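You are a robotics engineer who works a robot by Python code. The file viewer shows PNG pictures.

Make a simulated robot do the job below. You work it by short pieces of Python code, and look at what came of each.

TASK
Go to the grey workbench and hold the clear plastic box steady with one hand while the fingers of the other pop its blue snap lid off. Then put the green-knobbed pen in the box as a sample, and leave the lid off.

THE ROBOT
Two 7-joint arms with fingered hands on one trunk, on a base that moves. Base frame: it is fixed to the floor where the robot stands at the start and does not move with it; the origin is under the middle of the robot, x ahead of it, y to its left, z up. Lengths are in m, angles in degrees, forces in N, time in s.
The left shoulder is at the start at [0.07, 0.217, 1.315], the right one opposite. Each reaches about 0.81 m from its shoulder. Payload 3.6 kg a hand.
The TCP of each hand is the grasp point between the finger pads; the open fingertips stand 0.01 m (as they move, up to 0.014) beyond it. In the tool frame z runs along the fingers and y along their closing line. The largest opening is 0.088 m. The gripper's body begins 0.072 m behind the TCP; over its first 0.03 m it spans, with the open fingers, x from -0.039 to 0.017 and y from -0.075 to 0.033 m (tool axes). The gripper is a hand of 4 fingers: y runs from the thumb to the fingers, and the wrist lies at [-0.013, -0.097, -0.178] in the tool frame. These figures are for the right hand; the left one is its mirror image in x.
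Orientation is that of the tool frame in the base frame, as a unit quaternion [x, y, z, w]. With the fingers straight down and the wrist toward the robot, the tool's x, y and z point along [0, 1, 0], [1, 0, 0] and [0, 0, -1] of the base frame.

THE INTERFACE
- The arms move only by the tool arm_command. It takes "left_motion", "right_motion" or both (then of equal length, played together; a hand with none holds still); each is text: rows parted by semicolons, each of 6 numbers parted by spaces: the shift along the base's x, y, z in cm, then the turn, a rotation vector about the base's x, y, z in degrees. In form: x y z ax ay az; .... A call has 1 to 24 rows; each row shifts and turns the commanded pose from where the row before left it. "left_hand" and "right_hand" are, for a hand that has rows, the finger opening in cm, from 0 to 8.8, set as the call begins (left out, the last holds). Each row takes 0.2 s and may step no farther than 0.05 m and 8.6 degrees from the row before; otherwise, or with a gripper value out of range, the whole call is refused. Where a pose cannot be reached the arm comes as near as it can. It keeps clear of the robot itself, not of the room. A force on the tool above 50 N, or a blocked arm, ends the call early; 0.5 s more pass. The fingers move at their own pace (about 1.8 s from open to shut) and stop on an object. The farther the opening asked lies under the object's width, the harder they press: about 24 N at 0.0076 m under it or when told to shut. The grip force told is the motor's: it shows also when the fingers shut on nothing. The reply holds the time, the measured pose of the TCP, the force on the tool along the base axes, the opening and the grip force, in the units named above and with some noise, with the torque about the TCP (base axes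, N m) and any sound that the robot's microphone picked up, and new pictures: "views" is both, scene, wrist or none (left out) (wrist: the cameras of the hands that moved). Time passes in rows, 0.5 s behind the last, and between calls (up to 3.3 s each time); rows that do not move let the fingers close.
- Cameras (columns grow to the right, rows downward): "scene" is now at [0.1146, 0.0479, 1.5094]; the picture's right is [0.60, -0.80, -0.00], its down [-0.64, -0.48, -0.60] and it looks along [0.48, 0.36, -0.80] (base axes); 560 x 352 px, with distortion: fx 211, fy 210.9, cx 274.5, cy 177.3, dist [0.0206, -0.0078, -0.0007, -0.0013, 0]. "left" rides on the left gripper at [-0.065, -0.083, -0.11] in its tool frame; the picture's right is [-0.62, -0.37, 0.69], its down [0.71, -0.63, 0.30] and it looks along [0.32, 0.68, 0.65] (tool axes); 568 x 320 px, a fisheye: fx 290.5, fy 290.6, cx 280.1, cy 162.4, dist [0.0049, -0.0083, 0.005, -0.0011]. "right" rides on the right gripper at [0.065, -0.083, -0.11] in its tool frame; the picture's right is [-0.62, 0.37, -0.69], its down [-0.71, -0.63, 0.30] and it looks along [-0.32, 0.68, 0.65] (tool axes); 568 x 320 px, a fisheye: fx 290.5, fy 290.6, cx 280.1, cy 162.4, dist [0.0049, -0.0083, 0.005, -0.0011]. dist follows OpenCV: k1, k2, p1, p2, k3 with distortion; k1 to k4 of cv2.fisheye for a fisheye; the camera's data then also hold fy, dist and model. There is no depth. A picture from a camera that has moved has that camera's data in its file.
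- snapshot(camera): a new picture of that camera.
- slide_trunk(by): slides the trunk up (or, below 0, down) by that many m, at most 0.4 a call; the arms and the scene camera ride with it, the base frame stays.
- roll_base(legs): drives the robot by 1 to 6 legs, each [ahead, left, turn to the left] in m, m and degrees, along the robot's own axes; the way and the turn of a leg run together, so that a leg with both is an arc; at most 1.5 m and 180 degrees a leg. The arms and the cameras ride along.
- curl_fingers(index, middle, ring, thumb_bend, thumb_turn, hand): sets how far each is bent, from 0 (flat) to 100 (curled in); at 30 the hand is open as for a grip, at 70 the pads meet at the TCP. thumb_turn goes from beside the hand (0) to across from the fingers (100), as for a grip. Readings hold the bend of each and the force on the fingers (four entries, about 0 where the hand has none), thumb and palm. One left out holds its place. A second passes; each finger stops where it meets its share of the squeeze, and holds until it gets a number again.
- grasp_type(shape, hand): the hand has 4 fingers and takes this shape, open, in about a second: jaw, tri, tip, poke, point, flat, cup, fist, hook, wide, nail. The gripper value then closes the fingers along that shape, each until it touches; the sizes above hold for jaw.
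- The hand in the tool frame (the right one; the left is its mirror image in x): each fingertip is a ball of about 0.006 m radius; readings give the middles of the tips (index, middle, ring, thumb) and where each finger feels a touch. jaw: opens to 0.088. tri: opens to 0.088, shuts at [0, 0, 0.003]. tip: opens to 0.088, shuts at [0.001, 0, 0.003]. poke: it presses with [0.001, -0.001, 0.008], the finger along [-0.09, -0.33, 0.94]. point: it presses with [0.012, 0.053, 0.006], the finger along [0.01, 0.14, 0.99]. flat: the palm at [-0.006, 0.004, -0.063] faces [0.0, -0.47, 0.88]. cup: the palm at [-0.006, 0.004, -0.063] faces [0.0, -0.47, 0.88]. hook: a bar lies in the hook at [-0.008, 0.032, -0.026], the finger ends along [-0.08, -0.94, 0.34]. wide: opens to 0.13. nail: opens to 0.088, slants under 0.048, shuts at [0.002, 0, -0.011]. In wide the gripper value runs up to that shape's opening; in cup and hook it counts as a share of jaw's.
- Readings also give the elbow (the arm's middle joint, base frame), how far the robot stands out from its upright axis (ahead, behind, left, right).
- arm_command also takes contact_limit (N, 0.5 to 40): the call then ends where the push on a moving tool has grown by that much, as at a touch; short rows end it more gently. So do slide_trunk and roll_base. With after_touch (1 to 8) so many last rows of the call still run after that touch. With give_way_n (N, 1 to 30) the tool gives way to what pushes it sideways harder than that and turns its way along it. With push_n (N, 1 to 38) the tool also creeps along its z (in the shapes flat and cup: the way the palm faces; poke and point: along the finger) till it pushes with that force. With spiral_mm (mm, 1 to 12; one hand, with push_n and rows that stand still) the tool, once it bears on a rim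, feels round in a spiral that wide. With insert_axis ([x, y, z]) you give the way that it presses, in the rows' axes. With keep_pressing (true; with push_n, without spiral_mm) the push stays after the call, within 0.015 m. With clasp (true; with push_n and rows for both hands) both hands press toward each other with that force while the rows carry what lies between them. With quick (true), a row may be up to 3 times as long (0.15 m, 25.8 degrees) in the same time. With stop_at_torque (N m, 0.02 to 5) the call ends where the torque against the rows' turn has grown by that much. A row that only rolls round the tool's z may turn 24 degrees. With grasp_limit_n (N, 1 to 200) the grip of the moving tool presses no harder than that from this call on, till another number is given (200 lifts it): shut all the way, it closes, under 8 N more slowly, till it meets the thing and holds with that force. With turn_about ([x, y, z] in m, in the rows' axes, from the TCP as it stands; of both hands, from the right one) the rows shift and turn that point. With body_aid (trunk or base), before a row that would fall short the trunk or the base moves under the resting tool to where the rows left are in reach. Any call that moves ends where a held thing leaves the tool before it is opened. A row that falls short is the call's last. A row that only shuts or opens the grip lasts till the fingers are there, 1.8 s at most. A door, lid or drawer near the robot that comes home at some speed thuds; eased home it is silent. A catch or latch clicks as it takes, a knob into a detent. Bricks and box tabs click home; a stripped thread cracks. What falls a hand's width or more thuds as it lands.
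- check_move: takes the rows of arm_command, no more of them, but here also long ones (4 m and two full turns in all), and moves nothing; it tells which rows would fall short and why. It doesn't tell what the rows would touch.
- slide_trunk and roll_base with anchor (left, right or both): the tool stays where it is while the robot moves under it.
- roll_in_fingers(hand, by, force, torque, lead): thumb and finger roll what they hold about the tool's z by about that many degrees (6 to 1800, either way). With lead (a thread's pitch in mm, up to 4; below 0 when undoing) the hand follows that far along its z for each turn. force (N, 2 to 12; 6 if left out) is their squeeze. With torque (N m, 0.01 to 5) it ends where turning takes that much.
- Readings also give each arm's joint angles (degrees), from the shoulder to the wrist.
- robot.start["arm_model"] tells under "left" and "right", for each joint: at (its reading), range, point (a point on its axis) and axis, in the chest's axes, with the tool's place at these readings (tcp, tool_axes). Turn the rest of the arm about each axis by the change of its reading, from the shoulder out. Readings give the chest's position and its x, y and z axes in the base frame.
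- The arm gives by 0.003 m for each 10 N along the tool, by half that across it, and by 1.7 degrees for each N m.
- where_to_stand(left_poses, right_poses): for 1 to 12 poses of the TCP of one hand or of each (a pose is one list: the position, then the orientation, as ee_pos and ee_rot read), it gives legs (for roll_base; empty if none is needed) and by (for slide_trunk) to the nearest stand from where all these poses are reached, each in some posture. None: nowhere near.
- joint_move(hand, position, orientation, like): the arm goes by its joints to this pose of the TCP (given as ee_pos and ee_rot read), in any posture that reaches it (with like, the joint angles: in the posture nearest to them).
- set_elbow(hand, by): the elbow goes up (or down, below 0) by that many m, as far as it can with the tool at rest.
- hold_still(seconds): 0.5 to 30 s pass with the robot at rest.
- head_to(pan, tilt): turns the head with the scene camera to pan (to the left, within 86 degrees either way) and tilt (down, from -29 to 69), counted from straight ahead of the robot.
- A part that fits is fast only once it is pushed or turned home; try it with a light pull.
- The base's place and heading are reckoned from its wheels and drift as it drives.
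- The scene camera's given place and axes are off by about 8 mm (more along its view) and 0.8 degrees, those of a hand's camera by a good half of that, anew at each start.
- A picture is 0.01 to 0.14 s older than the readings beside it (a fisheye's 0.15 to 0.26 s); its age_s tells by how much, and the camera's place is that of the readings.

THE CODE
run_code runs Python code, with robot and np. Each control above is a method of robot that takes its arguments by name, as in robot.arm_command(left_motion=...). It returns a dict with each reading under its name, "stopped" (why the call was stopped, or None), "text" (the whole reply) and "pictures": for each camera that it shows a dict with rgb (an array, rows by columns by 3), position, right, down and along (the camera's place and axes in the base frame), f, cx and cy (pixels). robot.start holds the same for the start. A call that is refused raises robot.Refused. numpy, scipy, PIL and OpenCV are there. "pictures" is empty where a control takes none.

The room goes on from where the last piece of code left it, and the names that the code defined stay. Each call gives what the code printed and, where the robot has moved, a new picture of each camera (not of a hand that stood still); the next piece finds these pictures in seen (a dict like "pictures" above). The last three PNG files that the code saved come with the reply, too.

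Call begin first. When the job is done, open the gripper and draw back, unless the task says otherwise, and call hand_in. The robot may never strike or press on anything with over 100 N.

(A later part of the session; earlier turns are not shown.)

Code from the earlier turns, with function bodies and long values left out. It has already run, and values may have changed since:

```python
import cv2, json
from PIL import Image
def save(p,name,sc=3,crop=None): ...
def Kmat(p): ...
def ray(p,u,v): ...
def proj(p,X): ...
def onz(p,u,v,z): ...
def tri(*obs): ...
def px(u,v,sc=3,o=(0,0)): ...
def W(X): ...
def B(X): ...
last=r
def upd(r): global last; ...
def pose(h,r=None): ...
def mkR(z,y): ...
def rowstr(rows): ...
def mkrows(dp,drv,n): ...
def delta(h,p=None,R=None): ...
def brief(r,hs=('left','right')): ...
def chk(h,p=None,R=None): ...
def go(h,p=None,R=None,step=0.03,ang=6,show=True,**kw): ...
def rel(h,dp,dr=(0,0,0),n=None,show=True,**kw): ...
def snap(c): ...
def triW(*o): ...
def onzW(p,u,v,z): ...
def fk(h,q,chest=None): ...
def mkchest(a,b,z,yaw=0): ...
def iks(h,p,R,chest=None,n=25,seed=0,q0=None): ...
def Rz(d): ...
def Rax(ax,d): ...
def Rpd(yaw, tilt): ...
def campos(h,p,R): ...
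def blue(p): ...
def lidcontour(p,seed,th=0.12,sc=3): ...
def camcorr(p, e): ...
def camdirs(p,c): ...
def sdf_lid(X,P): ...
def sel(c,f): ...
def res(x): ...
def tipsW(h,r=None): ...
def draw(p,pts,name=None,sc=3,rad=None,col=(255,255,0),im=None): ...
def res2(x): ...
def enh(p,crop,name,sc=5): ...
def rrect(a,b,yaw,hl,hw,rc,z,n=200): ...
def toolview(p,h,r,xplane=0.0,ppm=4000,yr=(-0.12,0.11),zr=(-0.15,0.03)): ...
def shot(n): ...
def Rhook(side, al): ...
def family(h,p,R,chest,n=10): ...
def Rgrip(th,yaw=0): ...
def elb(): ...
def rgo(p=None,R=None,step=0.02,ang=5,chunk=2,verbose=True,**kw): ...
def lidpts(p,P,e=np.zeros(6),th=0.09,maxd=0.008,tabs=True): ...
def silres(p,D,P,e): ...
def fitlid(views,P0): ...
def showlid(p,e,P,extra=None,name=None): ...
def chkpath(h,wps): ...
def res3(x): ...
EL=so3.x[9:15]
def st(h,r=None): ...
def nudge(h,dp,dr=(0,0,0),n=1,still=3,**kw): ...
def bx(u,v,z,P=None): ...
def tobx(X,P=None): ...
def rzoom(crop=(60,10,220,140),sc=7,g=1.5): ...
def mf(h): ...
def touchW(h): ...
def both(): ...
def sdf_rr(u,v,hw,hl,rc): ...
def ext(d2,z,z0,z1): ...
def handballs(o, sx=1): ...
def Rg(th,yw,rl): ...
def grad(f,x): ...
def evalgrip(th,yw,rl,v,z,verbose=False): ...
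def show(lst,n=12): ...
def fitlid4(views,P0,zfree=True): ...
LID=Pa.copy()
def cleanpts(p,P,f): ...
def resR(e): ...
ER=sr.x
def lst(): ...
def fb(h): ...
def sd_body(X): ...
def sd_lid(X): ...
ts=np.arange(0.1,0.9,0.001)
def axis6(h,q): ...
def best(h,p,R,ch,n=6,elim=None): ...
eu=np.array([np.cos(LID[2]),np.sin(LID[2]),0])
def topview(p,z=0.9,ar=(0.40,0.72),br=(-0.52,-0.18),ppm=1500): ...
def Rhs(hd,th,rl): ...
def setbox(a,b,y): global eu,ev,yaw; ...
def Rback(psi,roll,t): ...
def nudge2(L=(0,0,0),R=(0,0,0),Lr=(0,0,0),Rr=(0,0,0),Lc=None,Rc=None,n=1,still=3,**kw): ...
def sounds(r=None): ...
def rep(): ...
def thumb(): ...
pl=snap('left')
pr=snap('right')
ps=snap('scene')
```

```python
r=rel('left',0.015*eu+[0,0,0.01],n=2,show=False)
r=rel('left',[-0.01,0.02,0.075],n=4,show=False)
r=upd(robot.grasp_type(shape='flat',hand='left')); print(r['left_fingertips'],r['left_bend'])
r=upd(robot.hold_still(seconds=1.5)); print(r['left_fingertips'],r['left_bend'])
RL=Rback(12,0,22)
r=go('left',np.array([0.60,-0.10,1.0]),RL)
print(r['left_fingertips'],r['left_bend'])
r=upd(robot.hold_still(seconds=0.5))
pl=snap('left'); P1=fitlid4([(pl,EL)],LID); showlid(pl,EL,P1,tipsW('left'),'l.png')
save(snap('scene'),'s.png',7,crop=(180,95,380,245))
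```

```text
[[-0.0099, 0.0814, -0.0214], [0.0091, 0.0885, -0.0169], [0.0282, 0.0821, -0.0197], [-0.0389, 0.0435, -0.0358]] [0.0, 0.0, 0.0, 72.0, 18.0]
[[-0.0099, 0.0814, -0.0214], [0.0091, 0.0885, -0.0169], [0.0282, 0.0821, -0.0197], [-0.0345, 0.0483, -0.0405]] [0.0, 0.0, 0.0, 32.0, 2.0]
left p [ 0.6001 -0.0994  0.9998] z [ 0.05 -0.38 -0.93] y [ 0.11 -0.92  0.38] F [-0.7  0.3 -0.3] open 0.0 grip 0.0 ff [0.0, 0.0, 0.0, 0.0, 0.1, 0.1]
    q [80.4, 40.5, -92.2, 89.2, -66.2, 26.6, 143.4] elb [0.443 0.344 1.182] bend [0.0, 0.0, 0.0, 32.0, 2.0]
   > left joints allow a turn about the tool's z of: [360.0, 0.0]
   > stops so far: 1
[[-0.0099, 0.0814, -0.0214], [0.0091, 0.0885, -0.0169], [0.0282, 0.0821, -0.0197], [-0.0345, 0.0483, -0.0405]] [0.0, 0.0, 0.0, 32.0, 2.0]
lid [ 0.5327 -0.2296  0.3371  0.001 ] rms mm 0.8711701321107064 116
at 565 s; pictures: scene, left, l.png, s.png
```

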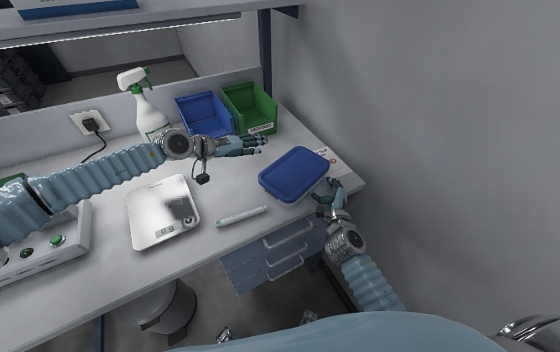

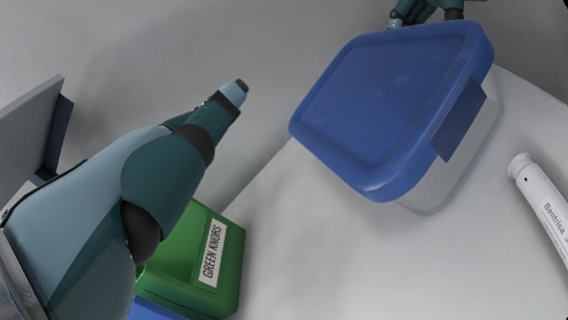

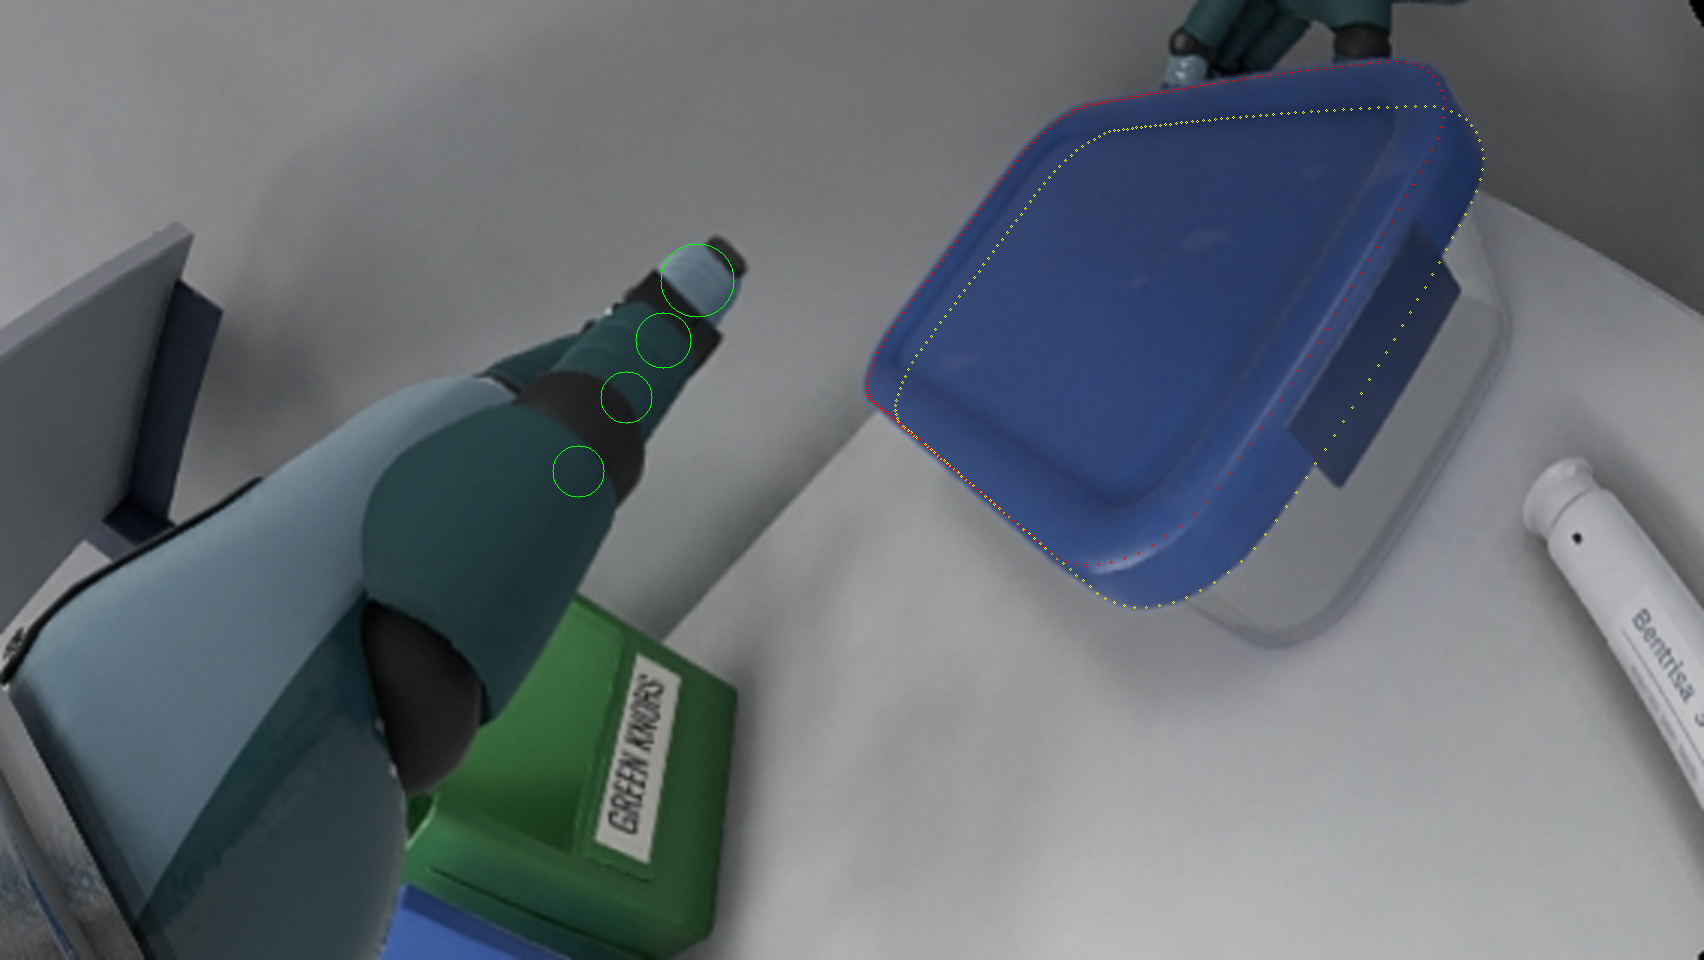

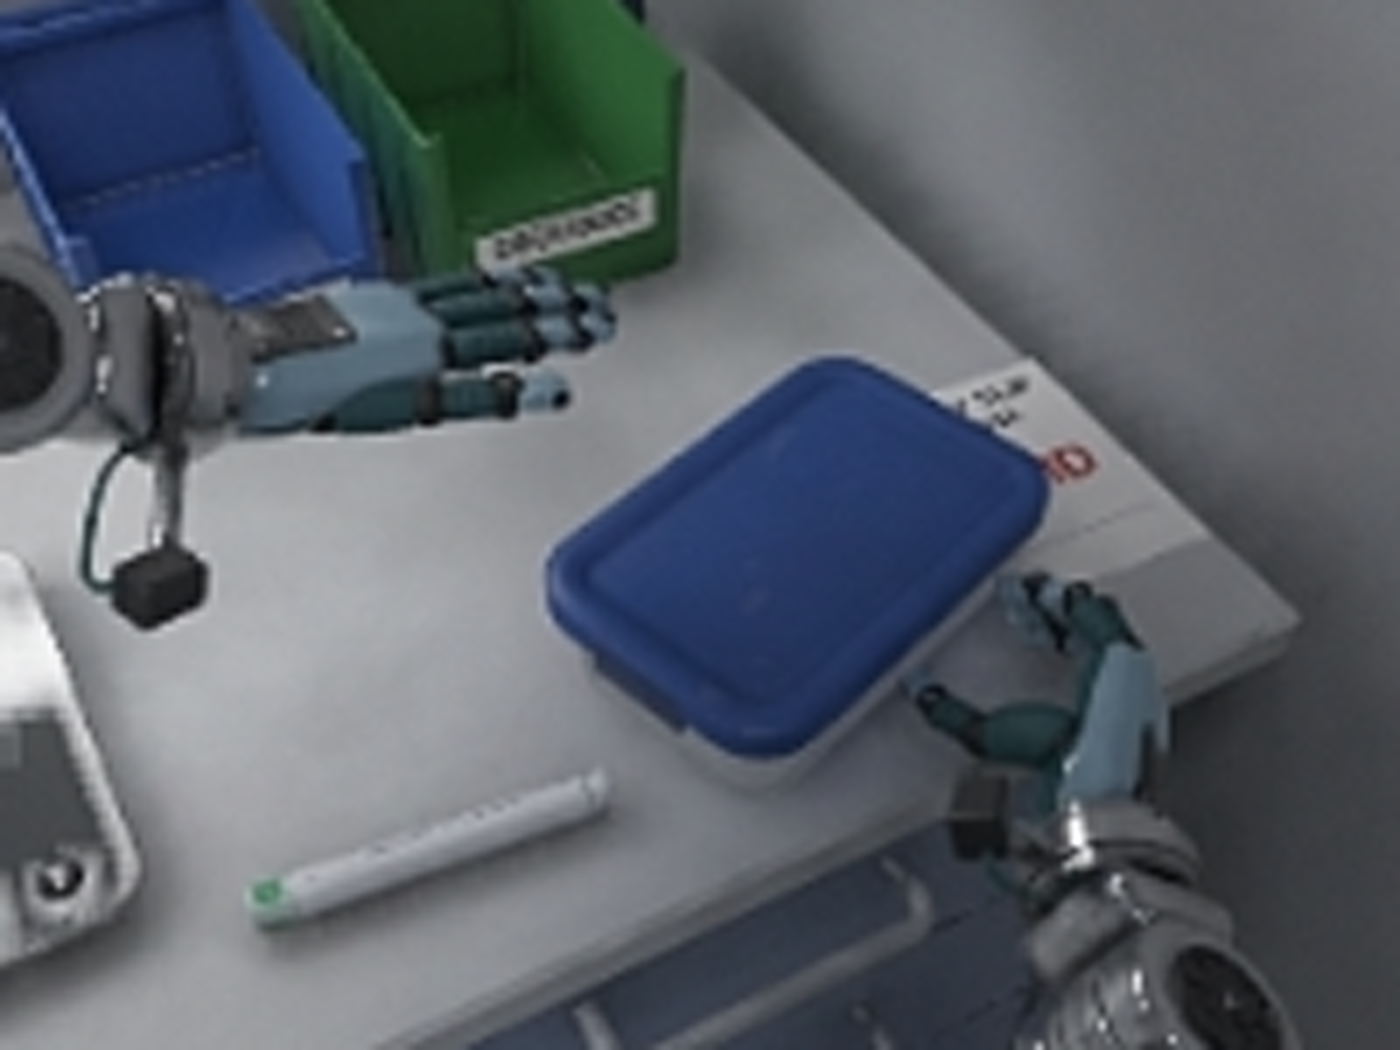

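```python
setbox(0.532,-0.228,0.337)
RL=Rback(13,0,22); TL=np.array(last['left_fingertips'])
pL=bx(0.066,0.003,0.931)-RL@TL[3]
print('tips',tobx(pL+TL@RL.T),'wrist',pL+RL@[0.013,-0.097,-0.178],'cam',tobx(campos('left',pL,RL)))
r=go('left',pL+0.025*eu+[0,0,0.06],RL,show=False)
r=go('left',pL+0.025*eu+[0,0,0.012],RL,step=0.012,show=False)
r=go('left',pL+0.025*eu,RL,step=0.004,contact_limit=3)
def rep():
    tl=tobx(tipsW('left')); tr=tobx(tipsW('right'))
    print('L',fb('left'),last['left_finger forces'],'th',(tl[3]*1000).round(1),'| R',fb('right'),last['right_finger forces'],'th',(tr[3]*1000).round(1),'idx',(tr[0]*1000).round(1),sounds())
rep()
if not r['stopped']:
    r=nudge2(L=(-0.017,0,0),n=5)
    for i in range(8):
        r=nudge2(L=(-0.002,0,0),R=(0.002,0,0))
        if abs(fb('right')[0])>2.5 or abs(fb('left')[0])>2.5 or sounds(): break
    print(touchW('left')); print(touchW('right'))
```

```text
tips [[ 0.0815 -0.0394  0.9257]
 [ 0.0981 -0.0517  0.9242]
 [ 0.1183 -0.0492  0.9244]
 [ 0.066   0.003   0.931 ]] wrist [ 0.62   -0.013   1.0041] cam [[0.0695 0.1538 0.9463]]
left p [ 0.6459 -0.1599  0.875 ] z [ 0.04 -0.37 -0.93] y [ 0.1  -0.92  0.38] F [-0.2 -0.2  0.2] open 0.0 grip 0.0 ff [0.0, 0.0, 0.1, 0.1, 0.1, 0.1]
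    q [63.1, 14.0, -79.5, 46.7, -55.3, 33.7, 110.6] elb [0.425 0.22  1.097] bend [0.0, 0.0, 0.0, 32.0, 2.0]
   > left joints allow a turn about the tool's z of: [20.0, -10.0]
   > stops so far: 1
L [-0.3 -0.1  0.2] [0.0, 0.0, 0.1, 0.1, 0.1, 0.1] th [ 89.8   5.7 930.8] | R [-0.4  0.7  0.2] [0.0, 0.1, 0.0, 0.1, 0.1, 0.0] th [-72.    2.5 923.5] idx [-77.1 -54.2 940.3] []
L [0.1 0.2 0.2] [0.0, 0.1, 0.0, 0.0, 0.0, 0.0] th [ 73.6   4.4 930.1] | R [ 0.1 -0.3 -0. ] [0.0, 0.0, 0.0, 0.1, 0.1, 0.1] th [-72.1   2.4 923.4] idx [-77.2 -54.3 940.2] []
L [-0.   0.1 -0.1] [0.1, 0.1, 0.1, 0.1, 0.0, 0.1] th [ 71.7   3.8 930.7] | R [-0.2  0.  -0.1] [0.0, 0.0, 0.0, 0.0, 0.1, 0.0] th [-71.5   3.6 924.8] idx [-76.6 -53.1 941.6] []
L [-0.2 -0.   0.2] [0.0, 0.0, 0.0, 0.0, 0.1, 0.1] th [ 69.9   4.5 930.2] | R [-0. -0.  0.] [0.0, 0.0, 0.1, 0.1, 0.0, 0.1] th [-69.2   4.4 924.7] idx [-74.3 -52.3 941.5] []
L [ 0.6 -0.2 -0. ] [0.0, 0.1, 0.1, 0.1, 0.5, 0.0] th [ 67.6   5.4 930.4] | R [-0.4  0.   0. ] [0.0, 0.1, 0.1, 0.0, 0.3, 0.0] th [-66.1   2.5 924.6] idx [-71.2 -54.2 941.4] []
L [ 2.2 -0.1 -0.4] [0.0, 0.1, 0.1, 0.0, 2.3, 0.0] th [ 70.6   2.4 929.2] | R [-1.8 -0.2  0. ] [0.0, 0.0, 0.0, 0.0, 2.3, 0.1] th [-66.    2.5 924.8] idx [-70.4 -52.9 940.6] []
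L [ 6.  -0.6 -0.4] [0.0, 0.0, 0.1, 0.0, 5.8, 0.1] th [ 71.9   2.2 930.2] | R [-6.4  0.4  1. ] [0.1, 0.0, 0.0, 0.0, 5.3, 0.0] th [-64.4   2.3 923.8] idx [-69.4 -54.2 940.8] []
[None, None, None, (array([0.0655, 0.0005, 0.9334]), array([-0.0064, -0.0017,  0.0032]))]
[None, None, None, (array([-0.0561,  0.0047,  0.924 ]), array([0.0083, 0.0025, 0.0002]))]
at 575 s; pictures: scene, right, left
```

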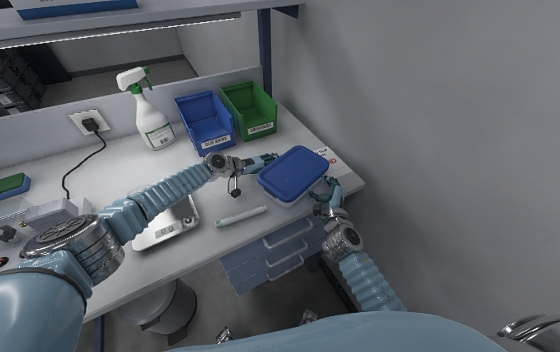

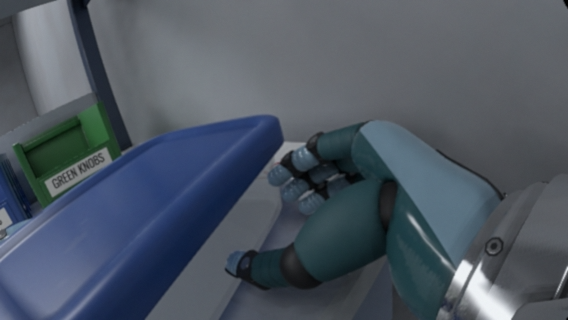

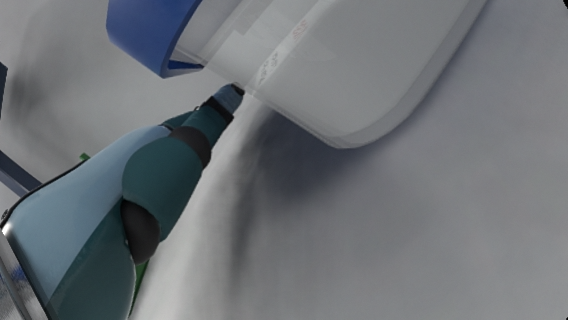

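```python
for i in range(6):
    if abs(fb('right')[0])>11 or sounds(): break
    r=nudge2(L=(-0.0015,0,0),R=(0.0006,0,0))
for i in range(5):
    if last['right_finger forces'][0]>0.4 or sounds(): break
    r=nudge2(Rr=(0,0,1.0),Rc=thumb())
print(touchW('left')); print(touchW('right')); print(last['left_bend'],last['left_fingertips'],last['right_bend'])
pl=snap('left'); pr=snap('right'); save(pl,'l.png',3); save(pr,'r.png',3)
```

```text
L [ 8.2 -0.5  0.1] [0.0, 0.0, 0.0, 0.0, 8.7, 0.0] th [ 69.1   4.3 931.5] | R [-8.3  0.8  0.8] [0.0, 0.1, 0.0, 0.1, 9.2, 0.0] th [-64.8   2.2 923.5] idx [-69.8 -54.2 940.5] []
L [10.7 -0.4  0.2] [0.1, 0.0, 0.1, 0.0, 10.7, 0.0] th [ 70.1   3.3 931.1] | R [-9.8  0.8  0.9] [0.0, 0.0, 0.0, 0.0, 10.1, 0.0] th [-65.6   3.8 922.6] idx [-70.6 -52.6 939.7] []
L [12.3 -0.5  0.2] [0.1, 0.0, 0.0, 0.1, 11.8, 0.1] th [ 69.1   3.8 930.7] | R [-11.9   1.2   0.3] [0.0, 0.0, 0.0, 0.0, 11.4, 0.1] th [-66.2   3.3 921.7] idx [-70.1 -52.5 939.9] []
L [12.7 -0.9  0.6] [0.0, 0.0, 0.1, 0.0, 12.8, 0.1] th [ 67.3   4.  933.3] | R [-12.1   0.5   0.5] [0.0, 0.1, 0.0, 0.0, 12.6, 0.0] th [-67.    2.7 922.7] idx [-69.8 -53.3 939.8] []
L [14.2 -0.2  0.7] [0.1, 0.1, 0.0, 0.0, 14.2, 0.1] th [ 70.1   5.6 931.4] | R [-14.1   0.5   0.9] [0.0, 0.0, 0.0, 0.0, 14.7, 0.0] th [-66.3   3.5 922.8] idx [-69.3 -53.7 939.6] []
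L [13.5 -0.2  0.8] [0.0, 0.0, 0.0, 0.0, 12.8, 0.0] th [ 70.6   5.5 933.7] | R [-14.3   0.4   0.9] [1.0, 0.0, 0.0, 0.0, 12.0, 0.0] th [-64.7   3.1 923.5] idx [-66.7 -54.  940.9] []
[None, None, None, (array([0.0623, 0.0024, 0.9347]), array([-0.0083, -0.003 ,  0.0011]))]
[(array([-0.0598, -0.0566,  0.9409]), array([ 0.0069, -0.0026,  0.    ])), None, None, (array([-0.0568,  0.0058,  0.9229]), array([ 0.0079,  0.0027, -0.0006]))]
[0.0, 0.0, 0.0, 71.0, 0.0] [[-0.01, 0.0829, -0.0225], [0.0091, 0.0885, -0.0169], [0.0282, 0.0821, -0.0197], [-0.0324, 0.048, -0.0409]] [49.0, 49.0, 49.0, 49.0, 99.0]
at 582 s; pictures: scene, right, l.png, r.png
```

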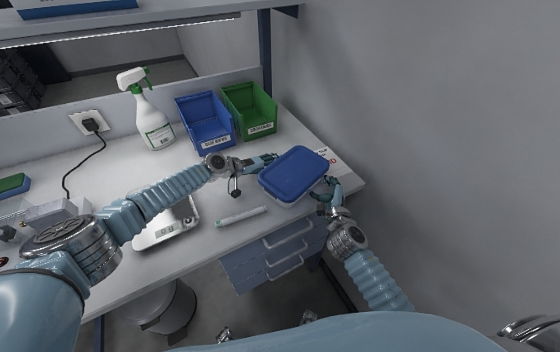

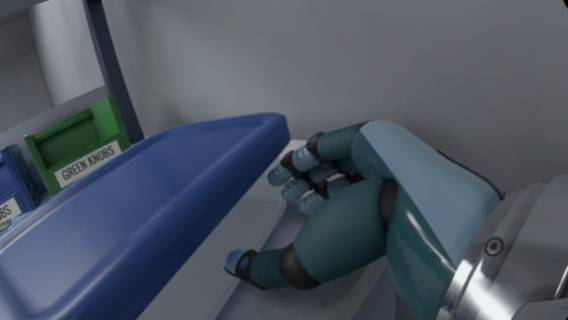

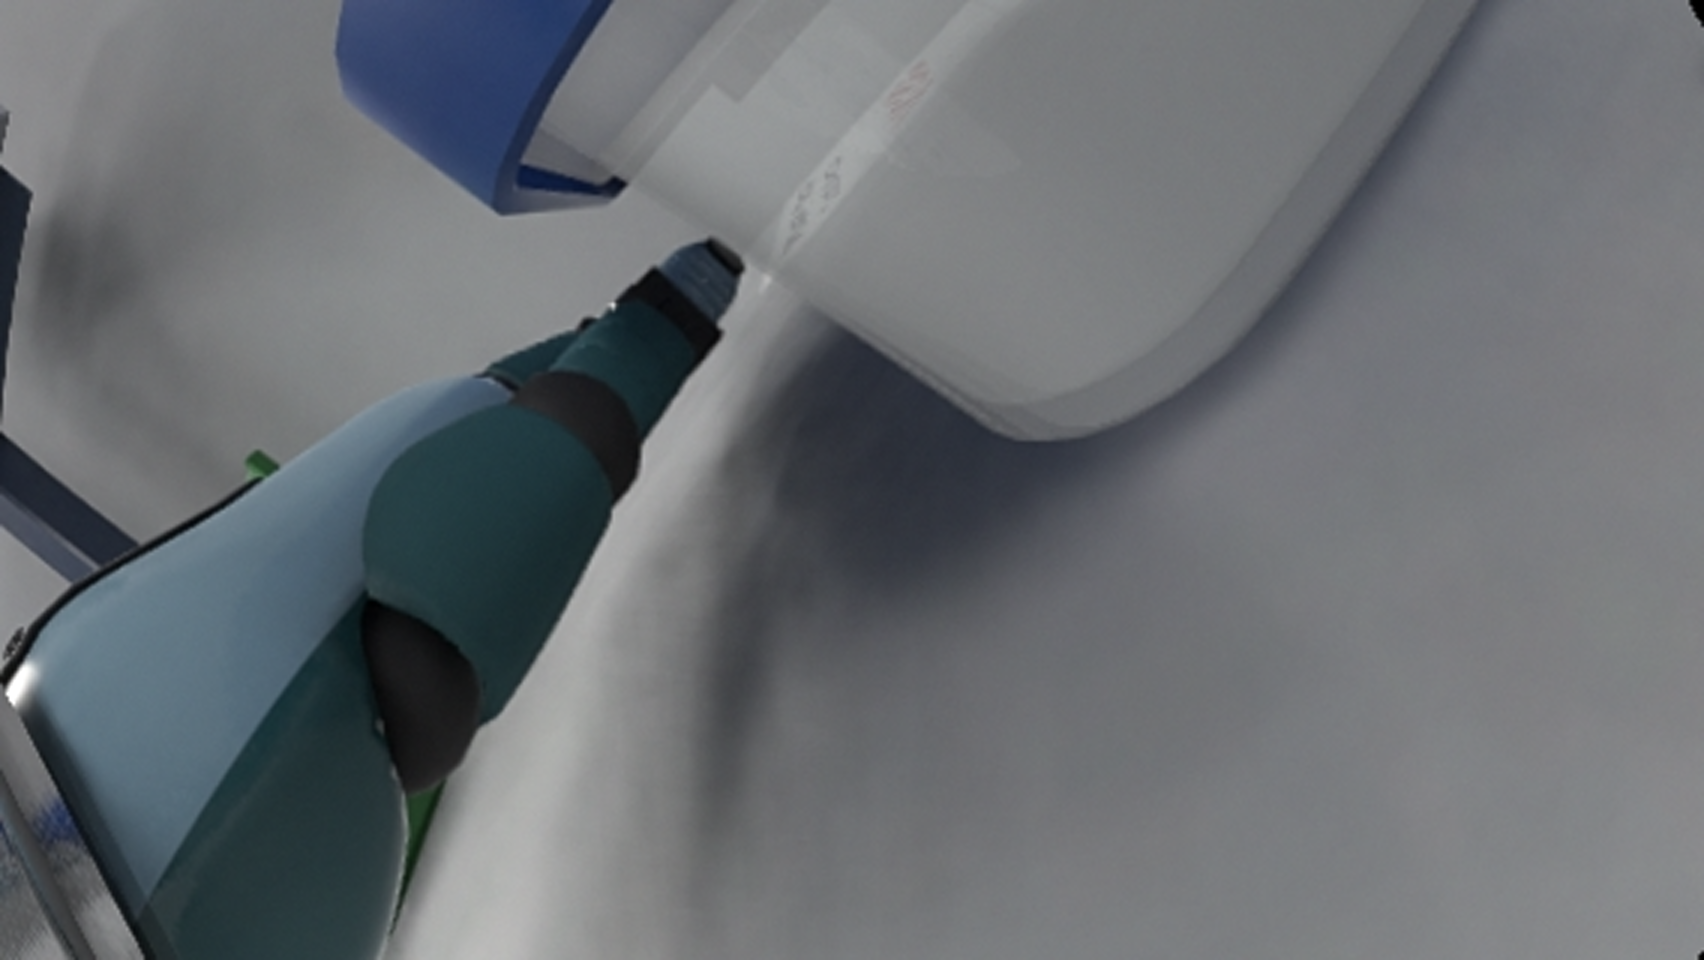

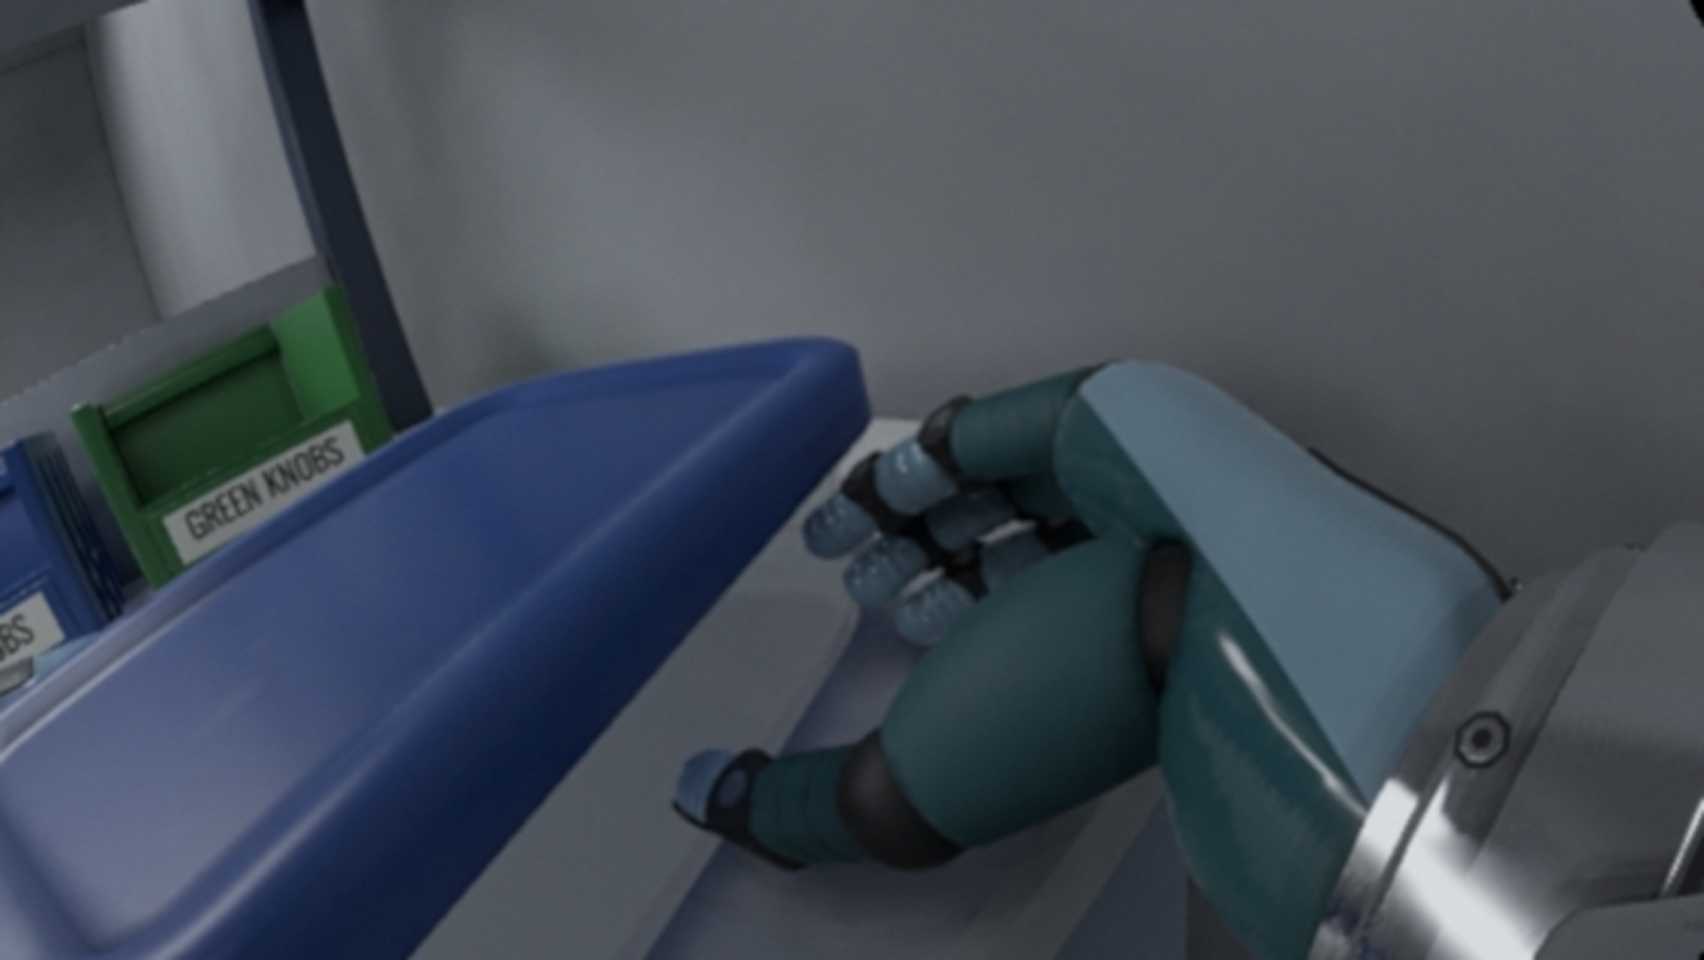

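```python
for i in range(9):
    r=nudge2(Rr=(-1.5,0,0),Rc=thumb(),still=2)
    t=touchW('right'); print('     ',t[0])
    if sounds() or last['right_finger forces'][0]>6: break
pl=snap('left'); pr=snap('right'); save(pl,'l.png',2); save(pr,'r.png',2)
```

```text
L [13.2 -0.   0.2] [0.1, 0.1, 0.0, 0.1, 13.2, 0.0] th [ 70.6   4.8 931.5] | R [-13.2   0.3   0.6] [0.9, 0.1, 0.1, 0.1, 12.2, 0.0] th [-65.9   2.3 924.3] idx [-66.5 -53.7 941.8] []
      (array([-0.0597, -0.0555,  0.9427]), array([ 0.0068, -0.0018,  0.0009]))
L [11.8 -0.5  0.2] [0.0, 0.2, 0.0, 0.0, 11.3, 0.1] th [ 70.6   3.8 931.8] | R [-11.8  -0.   -0.7] [0.2, 0.0, 0.1, 0.0, 11.6, 0.0] th [-64.5   2.1 924.6] idx [-66.7 -53.  944.2] []
      None
L [10.4  0.4  0.2] [0.1, 0.0, 0.0, 0.0, 10.6, 0.0] th [ 70.1   4.  932.4] | R [-10.8  -0.6  -1.1] [1.3, 0.1, 0.0, 0.0, 9.3, 0.0] th [-64.9   3.2 923.9] idx [-66.3 -52.8 945.6] []
      (array([-0.0597, -0.0549,  0.9468]), array([ 0.0066, -0.002 ,  0.0012]))
L [ 9.2  0.6 -0.3] [0.1, 0.0, 0.0, 0.0, 8.6, 0.0] th [ 69.4   3.3 931.4] | R [-9.5 -0.7 -0.6] [1.8, 0.1, 0.0, 0.0, 7.2, 0.0] th [-62.    1.5 924.7] idx [-65.3 -52.7 946.1] []
      (array([-0.061 , -0.055 ,  0.9498]), array([ 0.0043, -0.0022,  0.0037]))
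L [ 9.9  0.9 -0.3] [0.1, 0.0, 0.1, 0.0, 9.7, 0.1] th [ 69.3   3.7 930.9] | R [-9.7 -1.  -0.2] [2.9, 0.1, 0.0, 0.0, 7.8, 0.1] th [-63.8   2.4 923.9] idx [-64.8 -52.  946.6] []
      (array([-0.0636, -0.0534,  0.9501]), array([ 0.0012, -0.0014,  0.0036]))
L [10.1  1.   0. ] [0.1, 0.0, 0.1, 0.0, 10.0, 0.0] th [ 69.8   2.7 931.5] | R [-10.   -0.8   0.1] [3.1, 0.0, 0.0, 0.1, 8.3, 0.0] th [-63.9   3.4 924.7] idx [-65.7 -51.1 949.4] []
      (array([-0.0631, -0.0514,  0.9524]), array([ 0.0026, -0.0002,  0.003 ]))
L [8.6 1.  0.2] [0.0, 0.0, 0.0, 0.0, 8.4, 0.1] th [ 69.5   4.6 931.3] | R [-8.3 -0.8 -0.6] [4.2, 0.0, 0.0, 0.0, 4.7, 0.1] th [-64.4   2.2 923.6] idx [-65.8 -49.8 951.1] []
      (array([-0.0625, -0.0523,  0.9547]), array([ 0.0033, -0.0026,  0.0036]))
L [ 6.7  1.3 -0.5] [0.0, 0.0, 0.0, 0.0, 6.0, 0.0] th [ 70.3   1.5 931.8] | R [-6.7 -1.1 -0. ] [4.2, 0.1, 0.1, 0.1, 2.1, 0.0] th [-63.3   1.7 923.5] idx [-65.  -50.7 951.4] []
      (array([-0.0606, -0.0538,  0.9544]), array([ 0.0044, -0.0031,  0.003 ]))
L [8.  1.2 0.4] [0.1, 0.0, 0.0, 0.0, 6.7, 0.0] th [ 69.5   3.  930.8] | R [-7.4 -0.9 -0.5] [3.3, 0.1, 0.0, 0.0, 4.4, 0.0] th [-63.3   1.8 923.3] idx [-64.3 -47.9 952.2] []
      (array([-0.0629, -0.0489,  0.9571]), array([ 0.0014, -0.001 ,  0.0049]))
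at 592 s; pictures: scene, right, left, l.png, r.png
```

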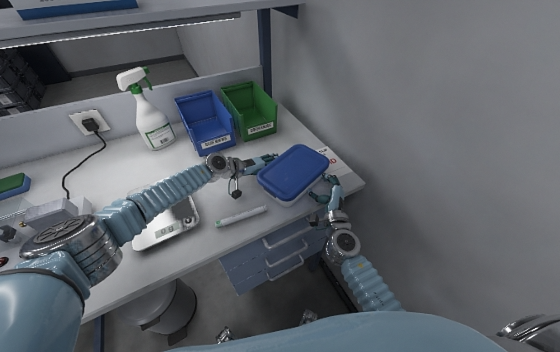

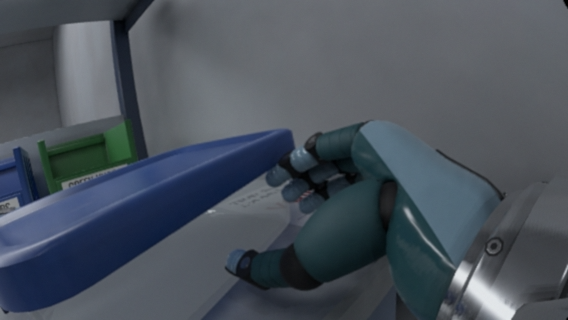

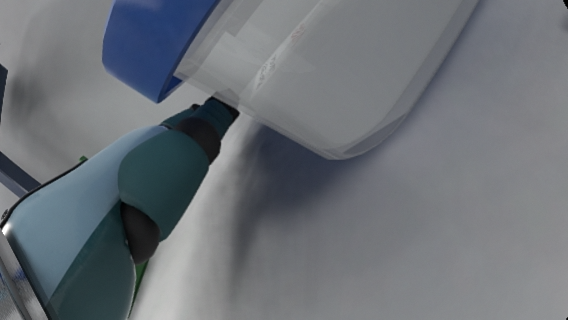

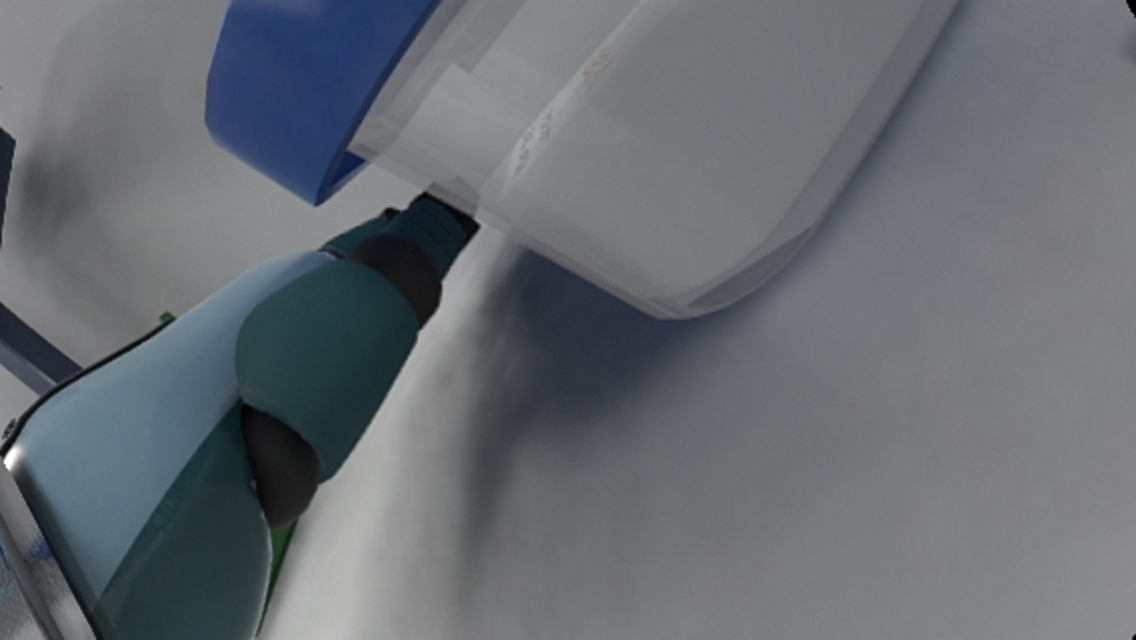

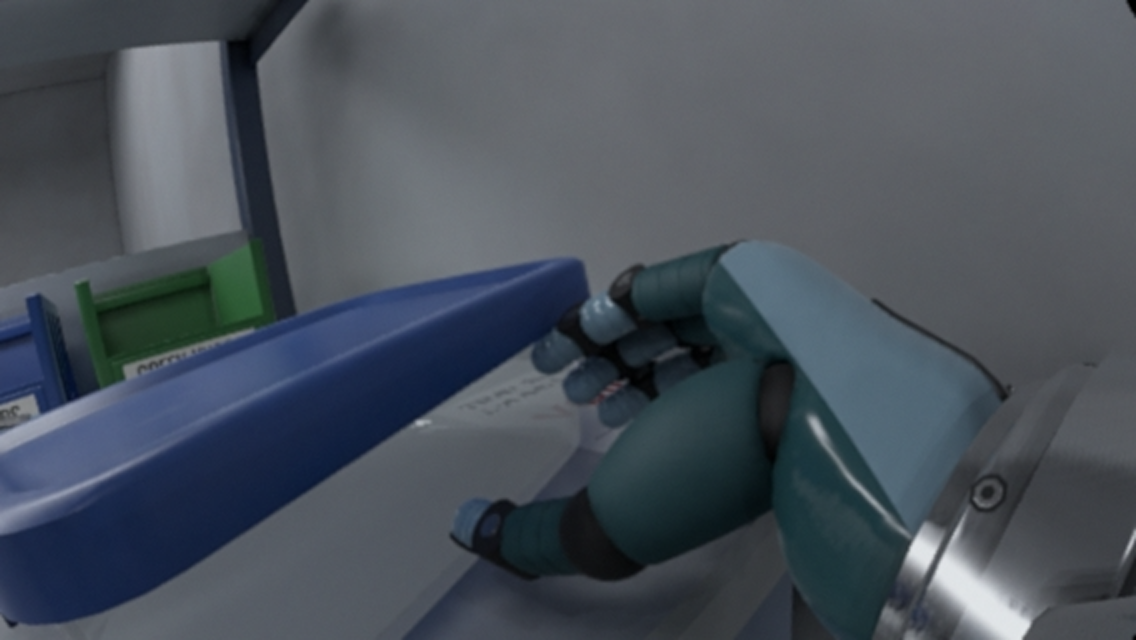

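```python
for i in range(3):
    r=nudge2(Rr=(2.8,0,0),Rc=thumb(),still=2)
for i in range(12):
    if abs(fb('right')[0])>23 or sounds(): break
    rz=-0.6 if last['right_finger forces'][0]>1.0 else 0
    r=nudge2(L=(-0.0013,0,0),R=(0.0009,0,0),Rr=(0,0,rz),Rc=thumb(),still=2)
print(touchW('left')); print(touchW('right')); print(last['left_bend'],last['left_fingertips'],last['right_bend'])
pl=snap('left'); pr=snap('right'); save(pl,'l.png',2); save(pr,'r.png',2)
```

```text
L [ 4.5  0.8 -0.7] [0.0, 0.0, 0.1, 0.0, 4.3, 0.1] th [ 70.7   1.4 931.5] | R [-4.6 -0.7 -0.7] [2.2, 0.0, 0.1, 0.0, 2.4, 0.0] th [-62.2   3.5 923.3] idx [-64.1 -50.2 951. ] []
L [ 4.6  0.7 -0.4] [0.1, 0.0, 0.1, 0.1, 4.7, 0.0] th [ 70.    0.9 931.4] | R [-4.7 -0.1 -0.9] [0.6, 0.0, 0.0, 0.0, 4.4, 0.0] th [-63.7   4.5 922.6] idx [-65.7 -49.7 947.6] []
L [ 4.5  0.4 -0.3] [0.0, 0.0, 0.0, 0.2, 4.6, 0.0] th [ 71.3  -0.4 931.6] | R [-5.  -0.2 -1. ] [1.3, 0.0, 0.0, 0.1, 3.3, 0.1] th [-63.4   2.1 923.5] idx [-64.8 -53.3 945.8] []
L [ 5.2  0.1 -0. ] [0.0, 0.0, 0.0, 0.0, 5.5, 0.0] th [ 71.8   0.5 931.5] | R [-5.1 -0.2 -1.5] [0.3, 0.0, 0.1, 0.1, 5.1, 0.0] th [-61.3   2.8 921.5] idx [-62.7 -50.6 943.9] []
L [ 6.8  0.1 -0.3] [0.1, 0.0, 0.1, 0.0, 6.9, 0.0] th [ 72.2   0.4 932.3] | R [-7.1 -0.3 -1.4] [0.2, 0.1, 0.0, 0.0, 6.8, 0.0] th [-61.3   1.5 922.1] idx [-63.5 -53.1 945.5] []
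L [7.7 0.1 0.1] [0.0, 0.0, 0.1, 0.0, 7.6, 0.0] th [ 70.3   0.5 932.5] | R [-7.9 -0.2 -1.6] [0.8, 0.0, 0.0, 0.0, 6.8, 0.1] th [-61.1   0.7 923.1] idx [-63.3 -53.  945.6] []
L [ 9.1  0.3 -0.2] [0.0, 0.0, 0.0, 0.1, 9.6, 0.0] th [ 71.9   0.3 933.3] | R [-8.6 -0.5 -1.1] [1.6, 0.1, 0.0, 0.0, 7.8, 0.0] th [-60.2   1.1 921.8] idx [-62.8 -53.7 945. ] []
L [ 9.7  0.7 -0. ] [0.0, 0.1, 0.0, 0.0, 10.2, 0.0] th [ 71.6  -0.8 932.6] | R [-9.7 -0.5 -1.7] [0.5, 0.0, 0.1, 0.0, 9.0, 0.1] th [-60.4   1.3 921.9] idx [-63.  -52.4 944.5] []
L [12.2 -0.   0.4] [0.1, 0.1, 0.1, 0.0, 12.8, 0.0] th [ 73.7  -1.4 931.6] | R [-11.9  -0.4  -1.2] [1.2, 0.1, 0.0, 0.0, 11.2, 0.0] th [-59.3  -0.9 920.3] idx [-60.9 -55.5 943.8] []
L [12.5  0.3  0.6] [0.0, 0.1, 0.0, 0.1, 13.7, 0.0] th [ 73.6  -2.  931.8] | R [-13.1  -0.3  -1.8] [0.7, 0.0, 0.0, 0.1, 12.7, 0.0] th [-58.7   0.4 919.6] idx [-62.1 -52.  942.9] []
L [14.3  0.3  1.4] [0.1, 0.0, 0.0, 0.0, 14.9, 0.0] th [ 74.1  -1.7 931.6] | R [-14.4   0.   -2.1] [0.9, 0.0, 0.0, 0.0, 13.4, 0.0] th [-60.    1.5 920.4] idx [-62.6 -51.5 943.4] []
L [15.7  0.7  1.2] [0.1, 0.0, 0.0, 0.0, 17.0, 0.0] th [ 74.    1.1 933.8] | R [-15.8  -0.4  -2.5] [0.5, 0.0, 0.0, 0.0, 15.6, 0.1] th [-60.6  -0.2 920. ] idx [-61.3 -53.9 943.4] []
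L [16.6  0.1  1.2] [0.0, 0.0, 0.0, 0.0, 19.5, 0.1] th [ 75.9  -0.6 934.3] | R [-16.6  -0.9  -1.4] [0.6, 0.0, 0.0, 0.0, 16.0, 0.0] th [-56.7   1.4 919.6] idx [-60.2 -53.1 943.1] []
L [18.6  0.8  2. ] [0.0, 0.0, 0.0, 0.0, 20.1, 0.1] th [ 73.6   0.2 934.6] | R [-19.1  -0.9  -1.8] [0.7, 0.0, 0.0, 0.0, 17.9, 0.0] th [-57.3   1.4 919.1] idx [-60.5 -53.3 943. ] []
L [20.   0.9  2.1] [0.0, 0.1, 0.0, 0.0, 23.1, 0.0] th [ 72.4   1.3 936.5] | R [-20.3  -1.   -3. ] [0.8, 0.0, 0.0, 0.1, 19.7, 0.1] th [-57.6  -0.7 919.2] idx [-59.1 -54.5 942.2] []
[None, None, None, (array([0.068 , 0.0009, 0.939 ]), array([-0.0044, -0.0004,  0.0025]))]
[(array([-0.0537, -0.0569,  0.9449]), array([ 0.0054, -0.0024,  0.0027])), None, None, (array([-0.0494,  0.0009,  0.9186]), array([ 0.0082,  0.0016, -0.0006]))]
[0.0, 0.0, 0.0, 77.0, 0.0] [[-0.0078, 0.0811, -0.0205], [0.0091, 0.0885, -0.0169], [0.0282, 0.0821, -0.0197], [-0.0178, 0.0496, -0.041]] [48.0, 49.0, 49.0, 49.0, 100.0]
at 606 s; pictures: scene, right, left, l.png, r.png
```

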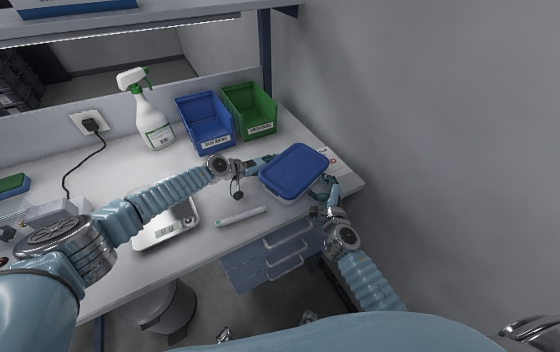

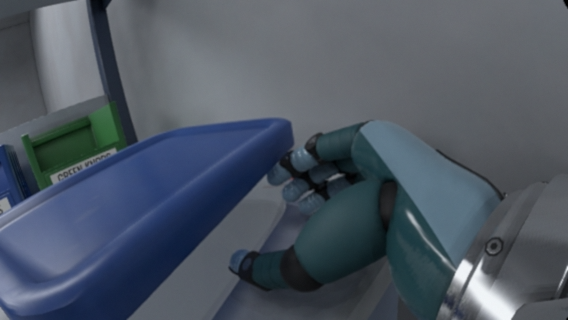

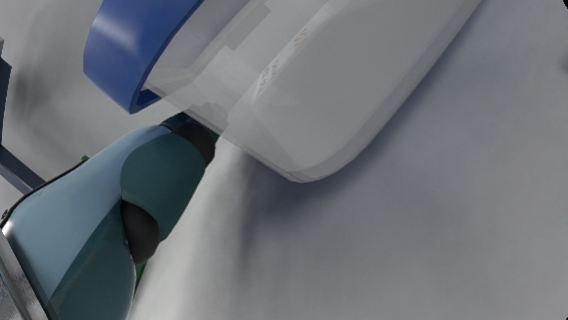

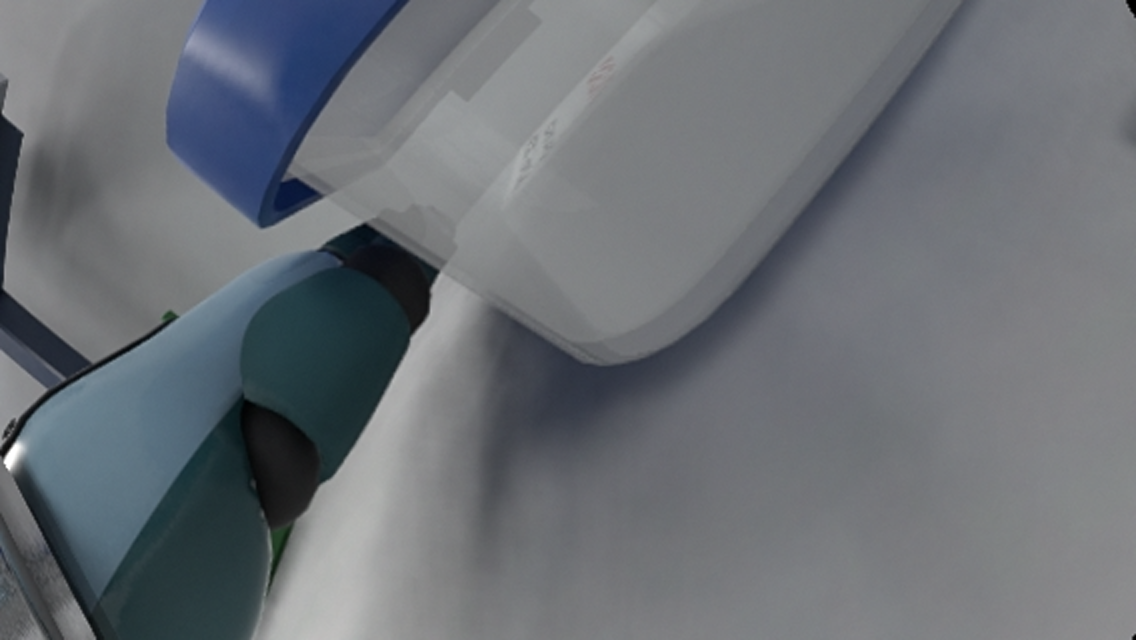

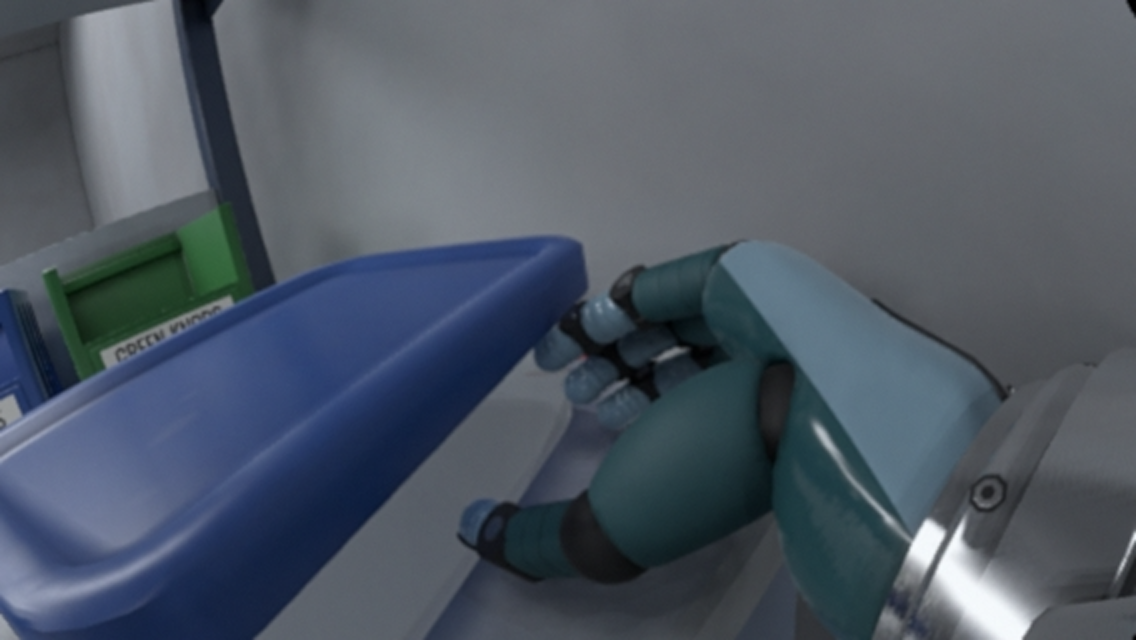

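```python
print(ts.min(),ts.max(),len(ts))
PS0=ps
ps=snap('scene')
a=cv2.resize(PS0['rgb'][130:215,235:350],None,fx=7,fy=7,interpolation=cv2.INTER_CUBIC); b=cv2.resize(ps['rgb'][130:215,235:350],None,fx=7,fy=7,interpolation=cv2.INTER_CUBIC)
Image.fromarray(np.hstack([a,b])).save('s.png')
showlid(pr,ER,LID,tipsW('right'),'r.png'); showlid(pl,EL,LID,tipsW('left'),'l.png')
```

```text
0.1 0.8990000000000007 800
at 606 s; pictures: s.png, r.png, l.png
```

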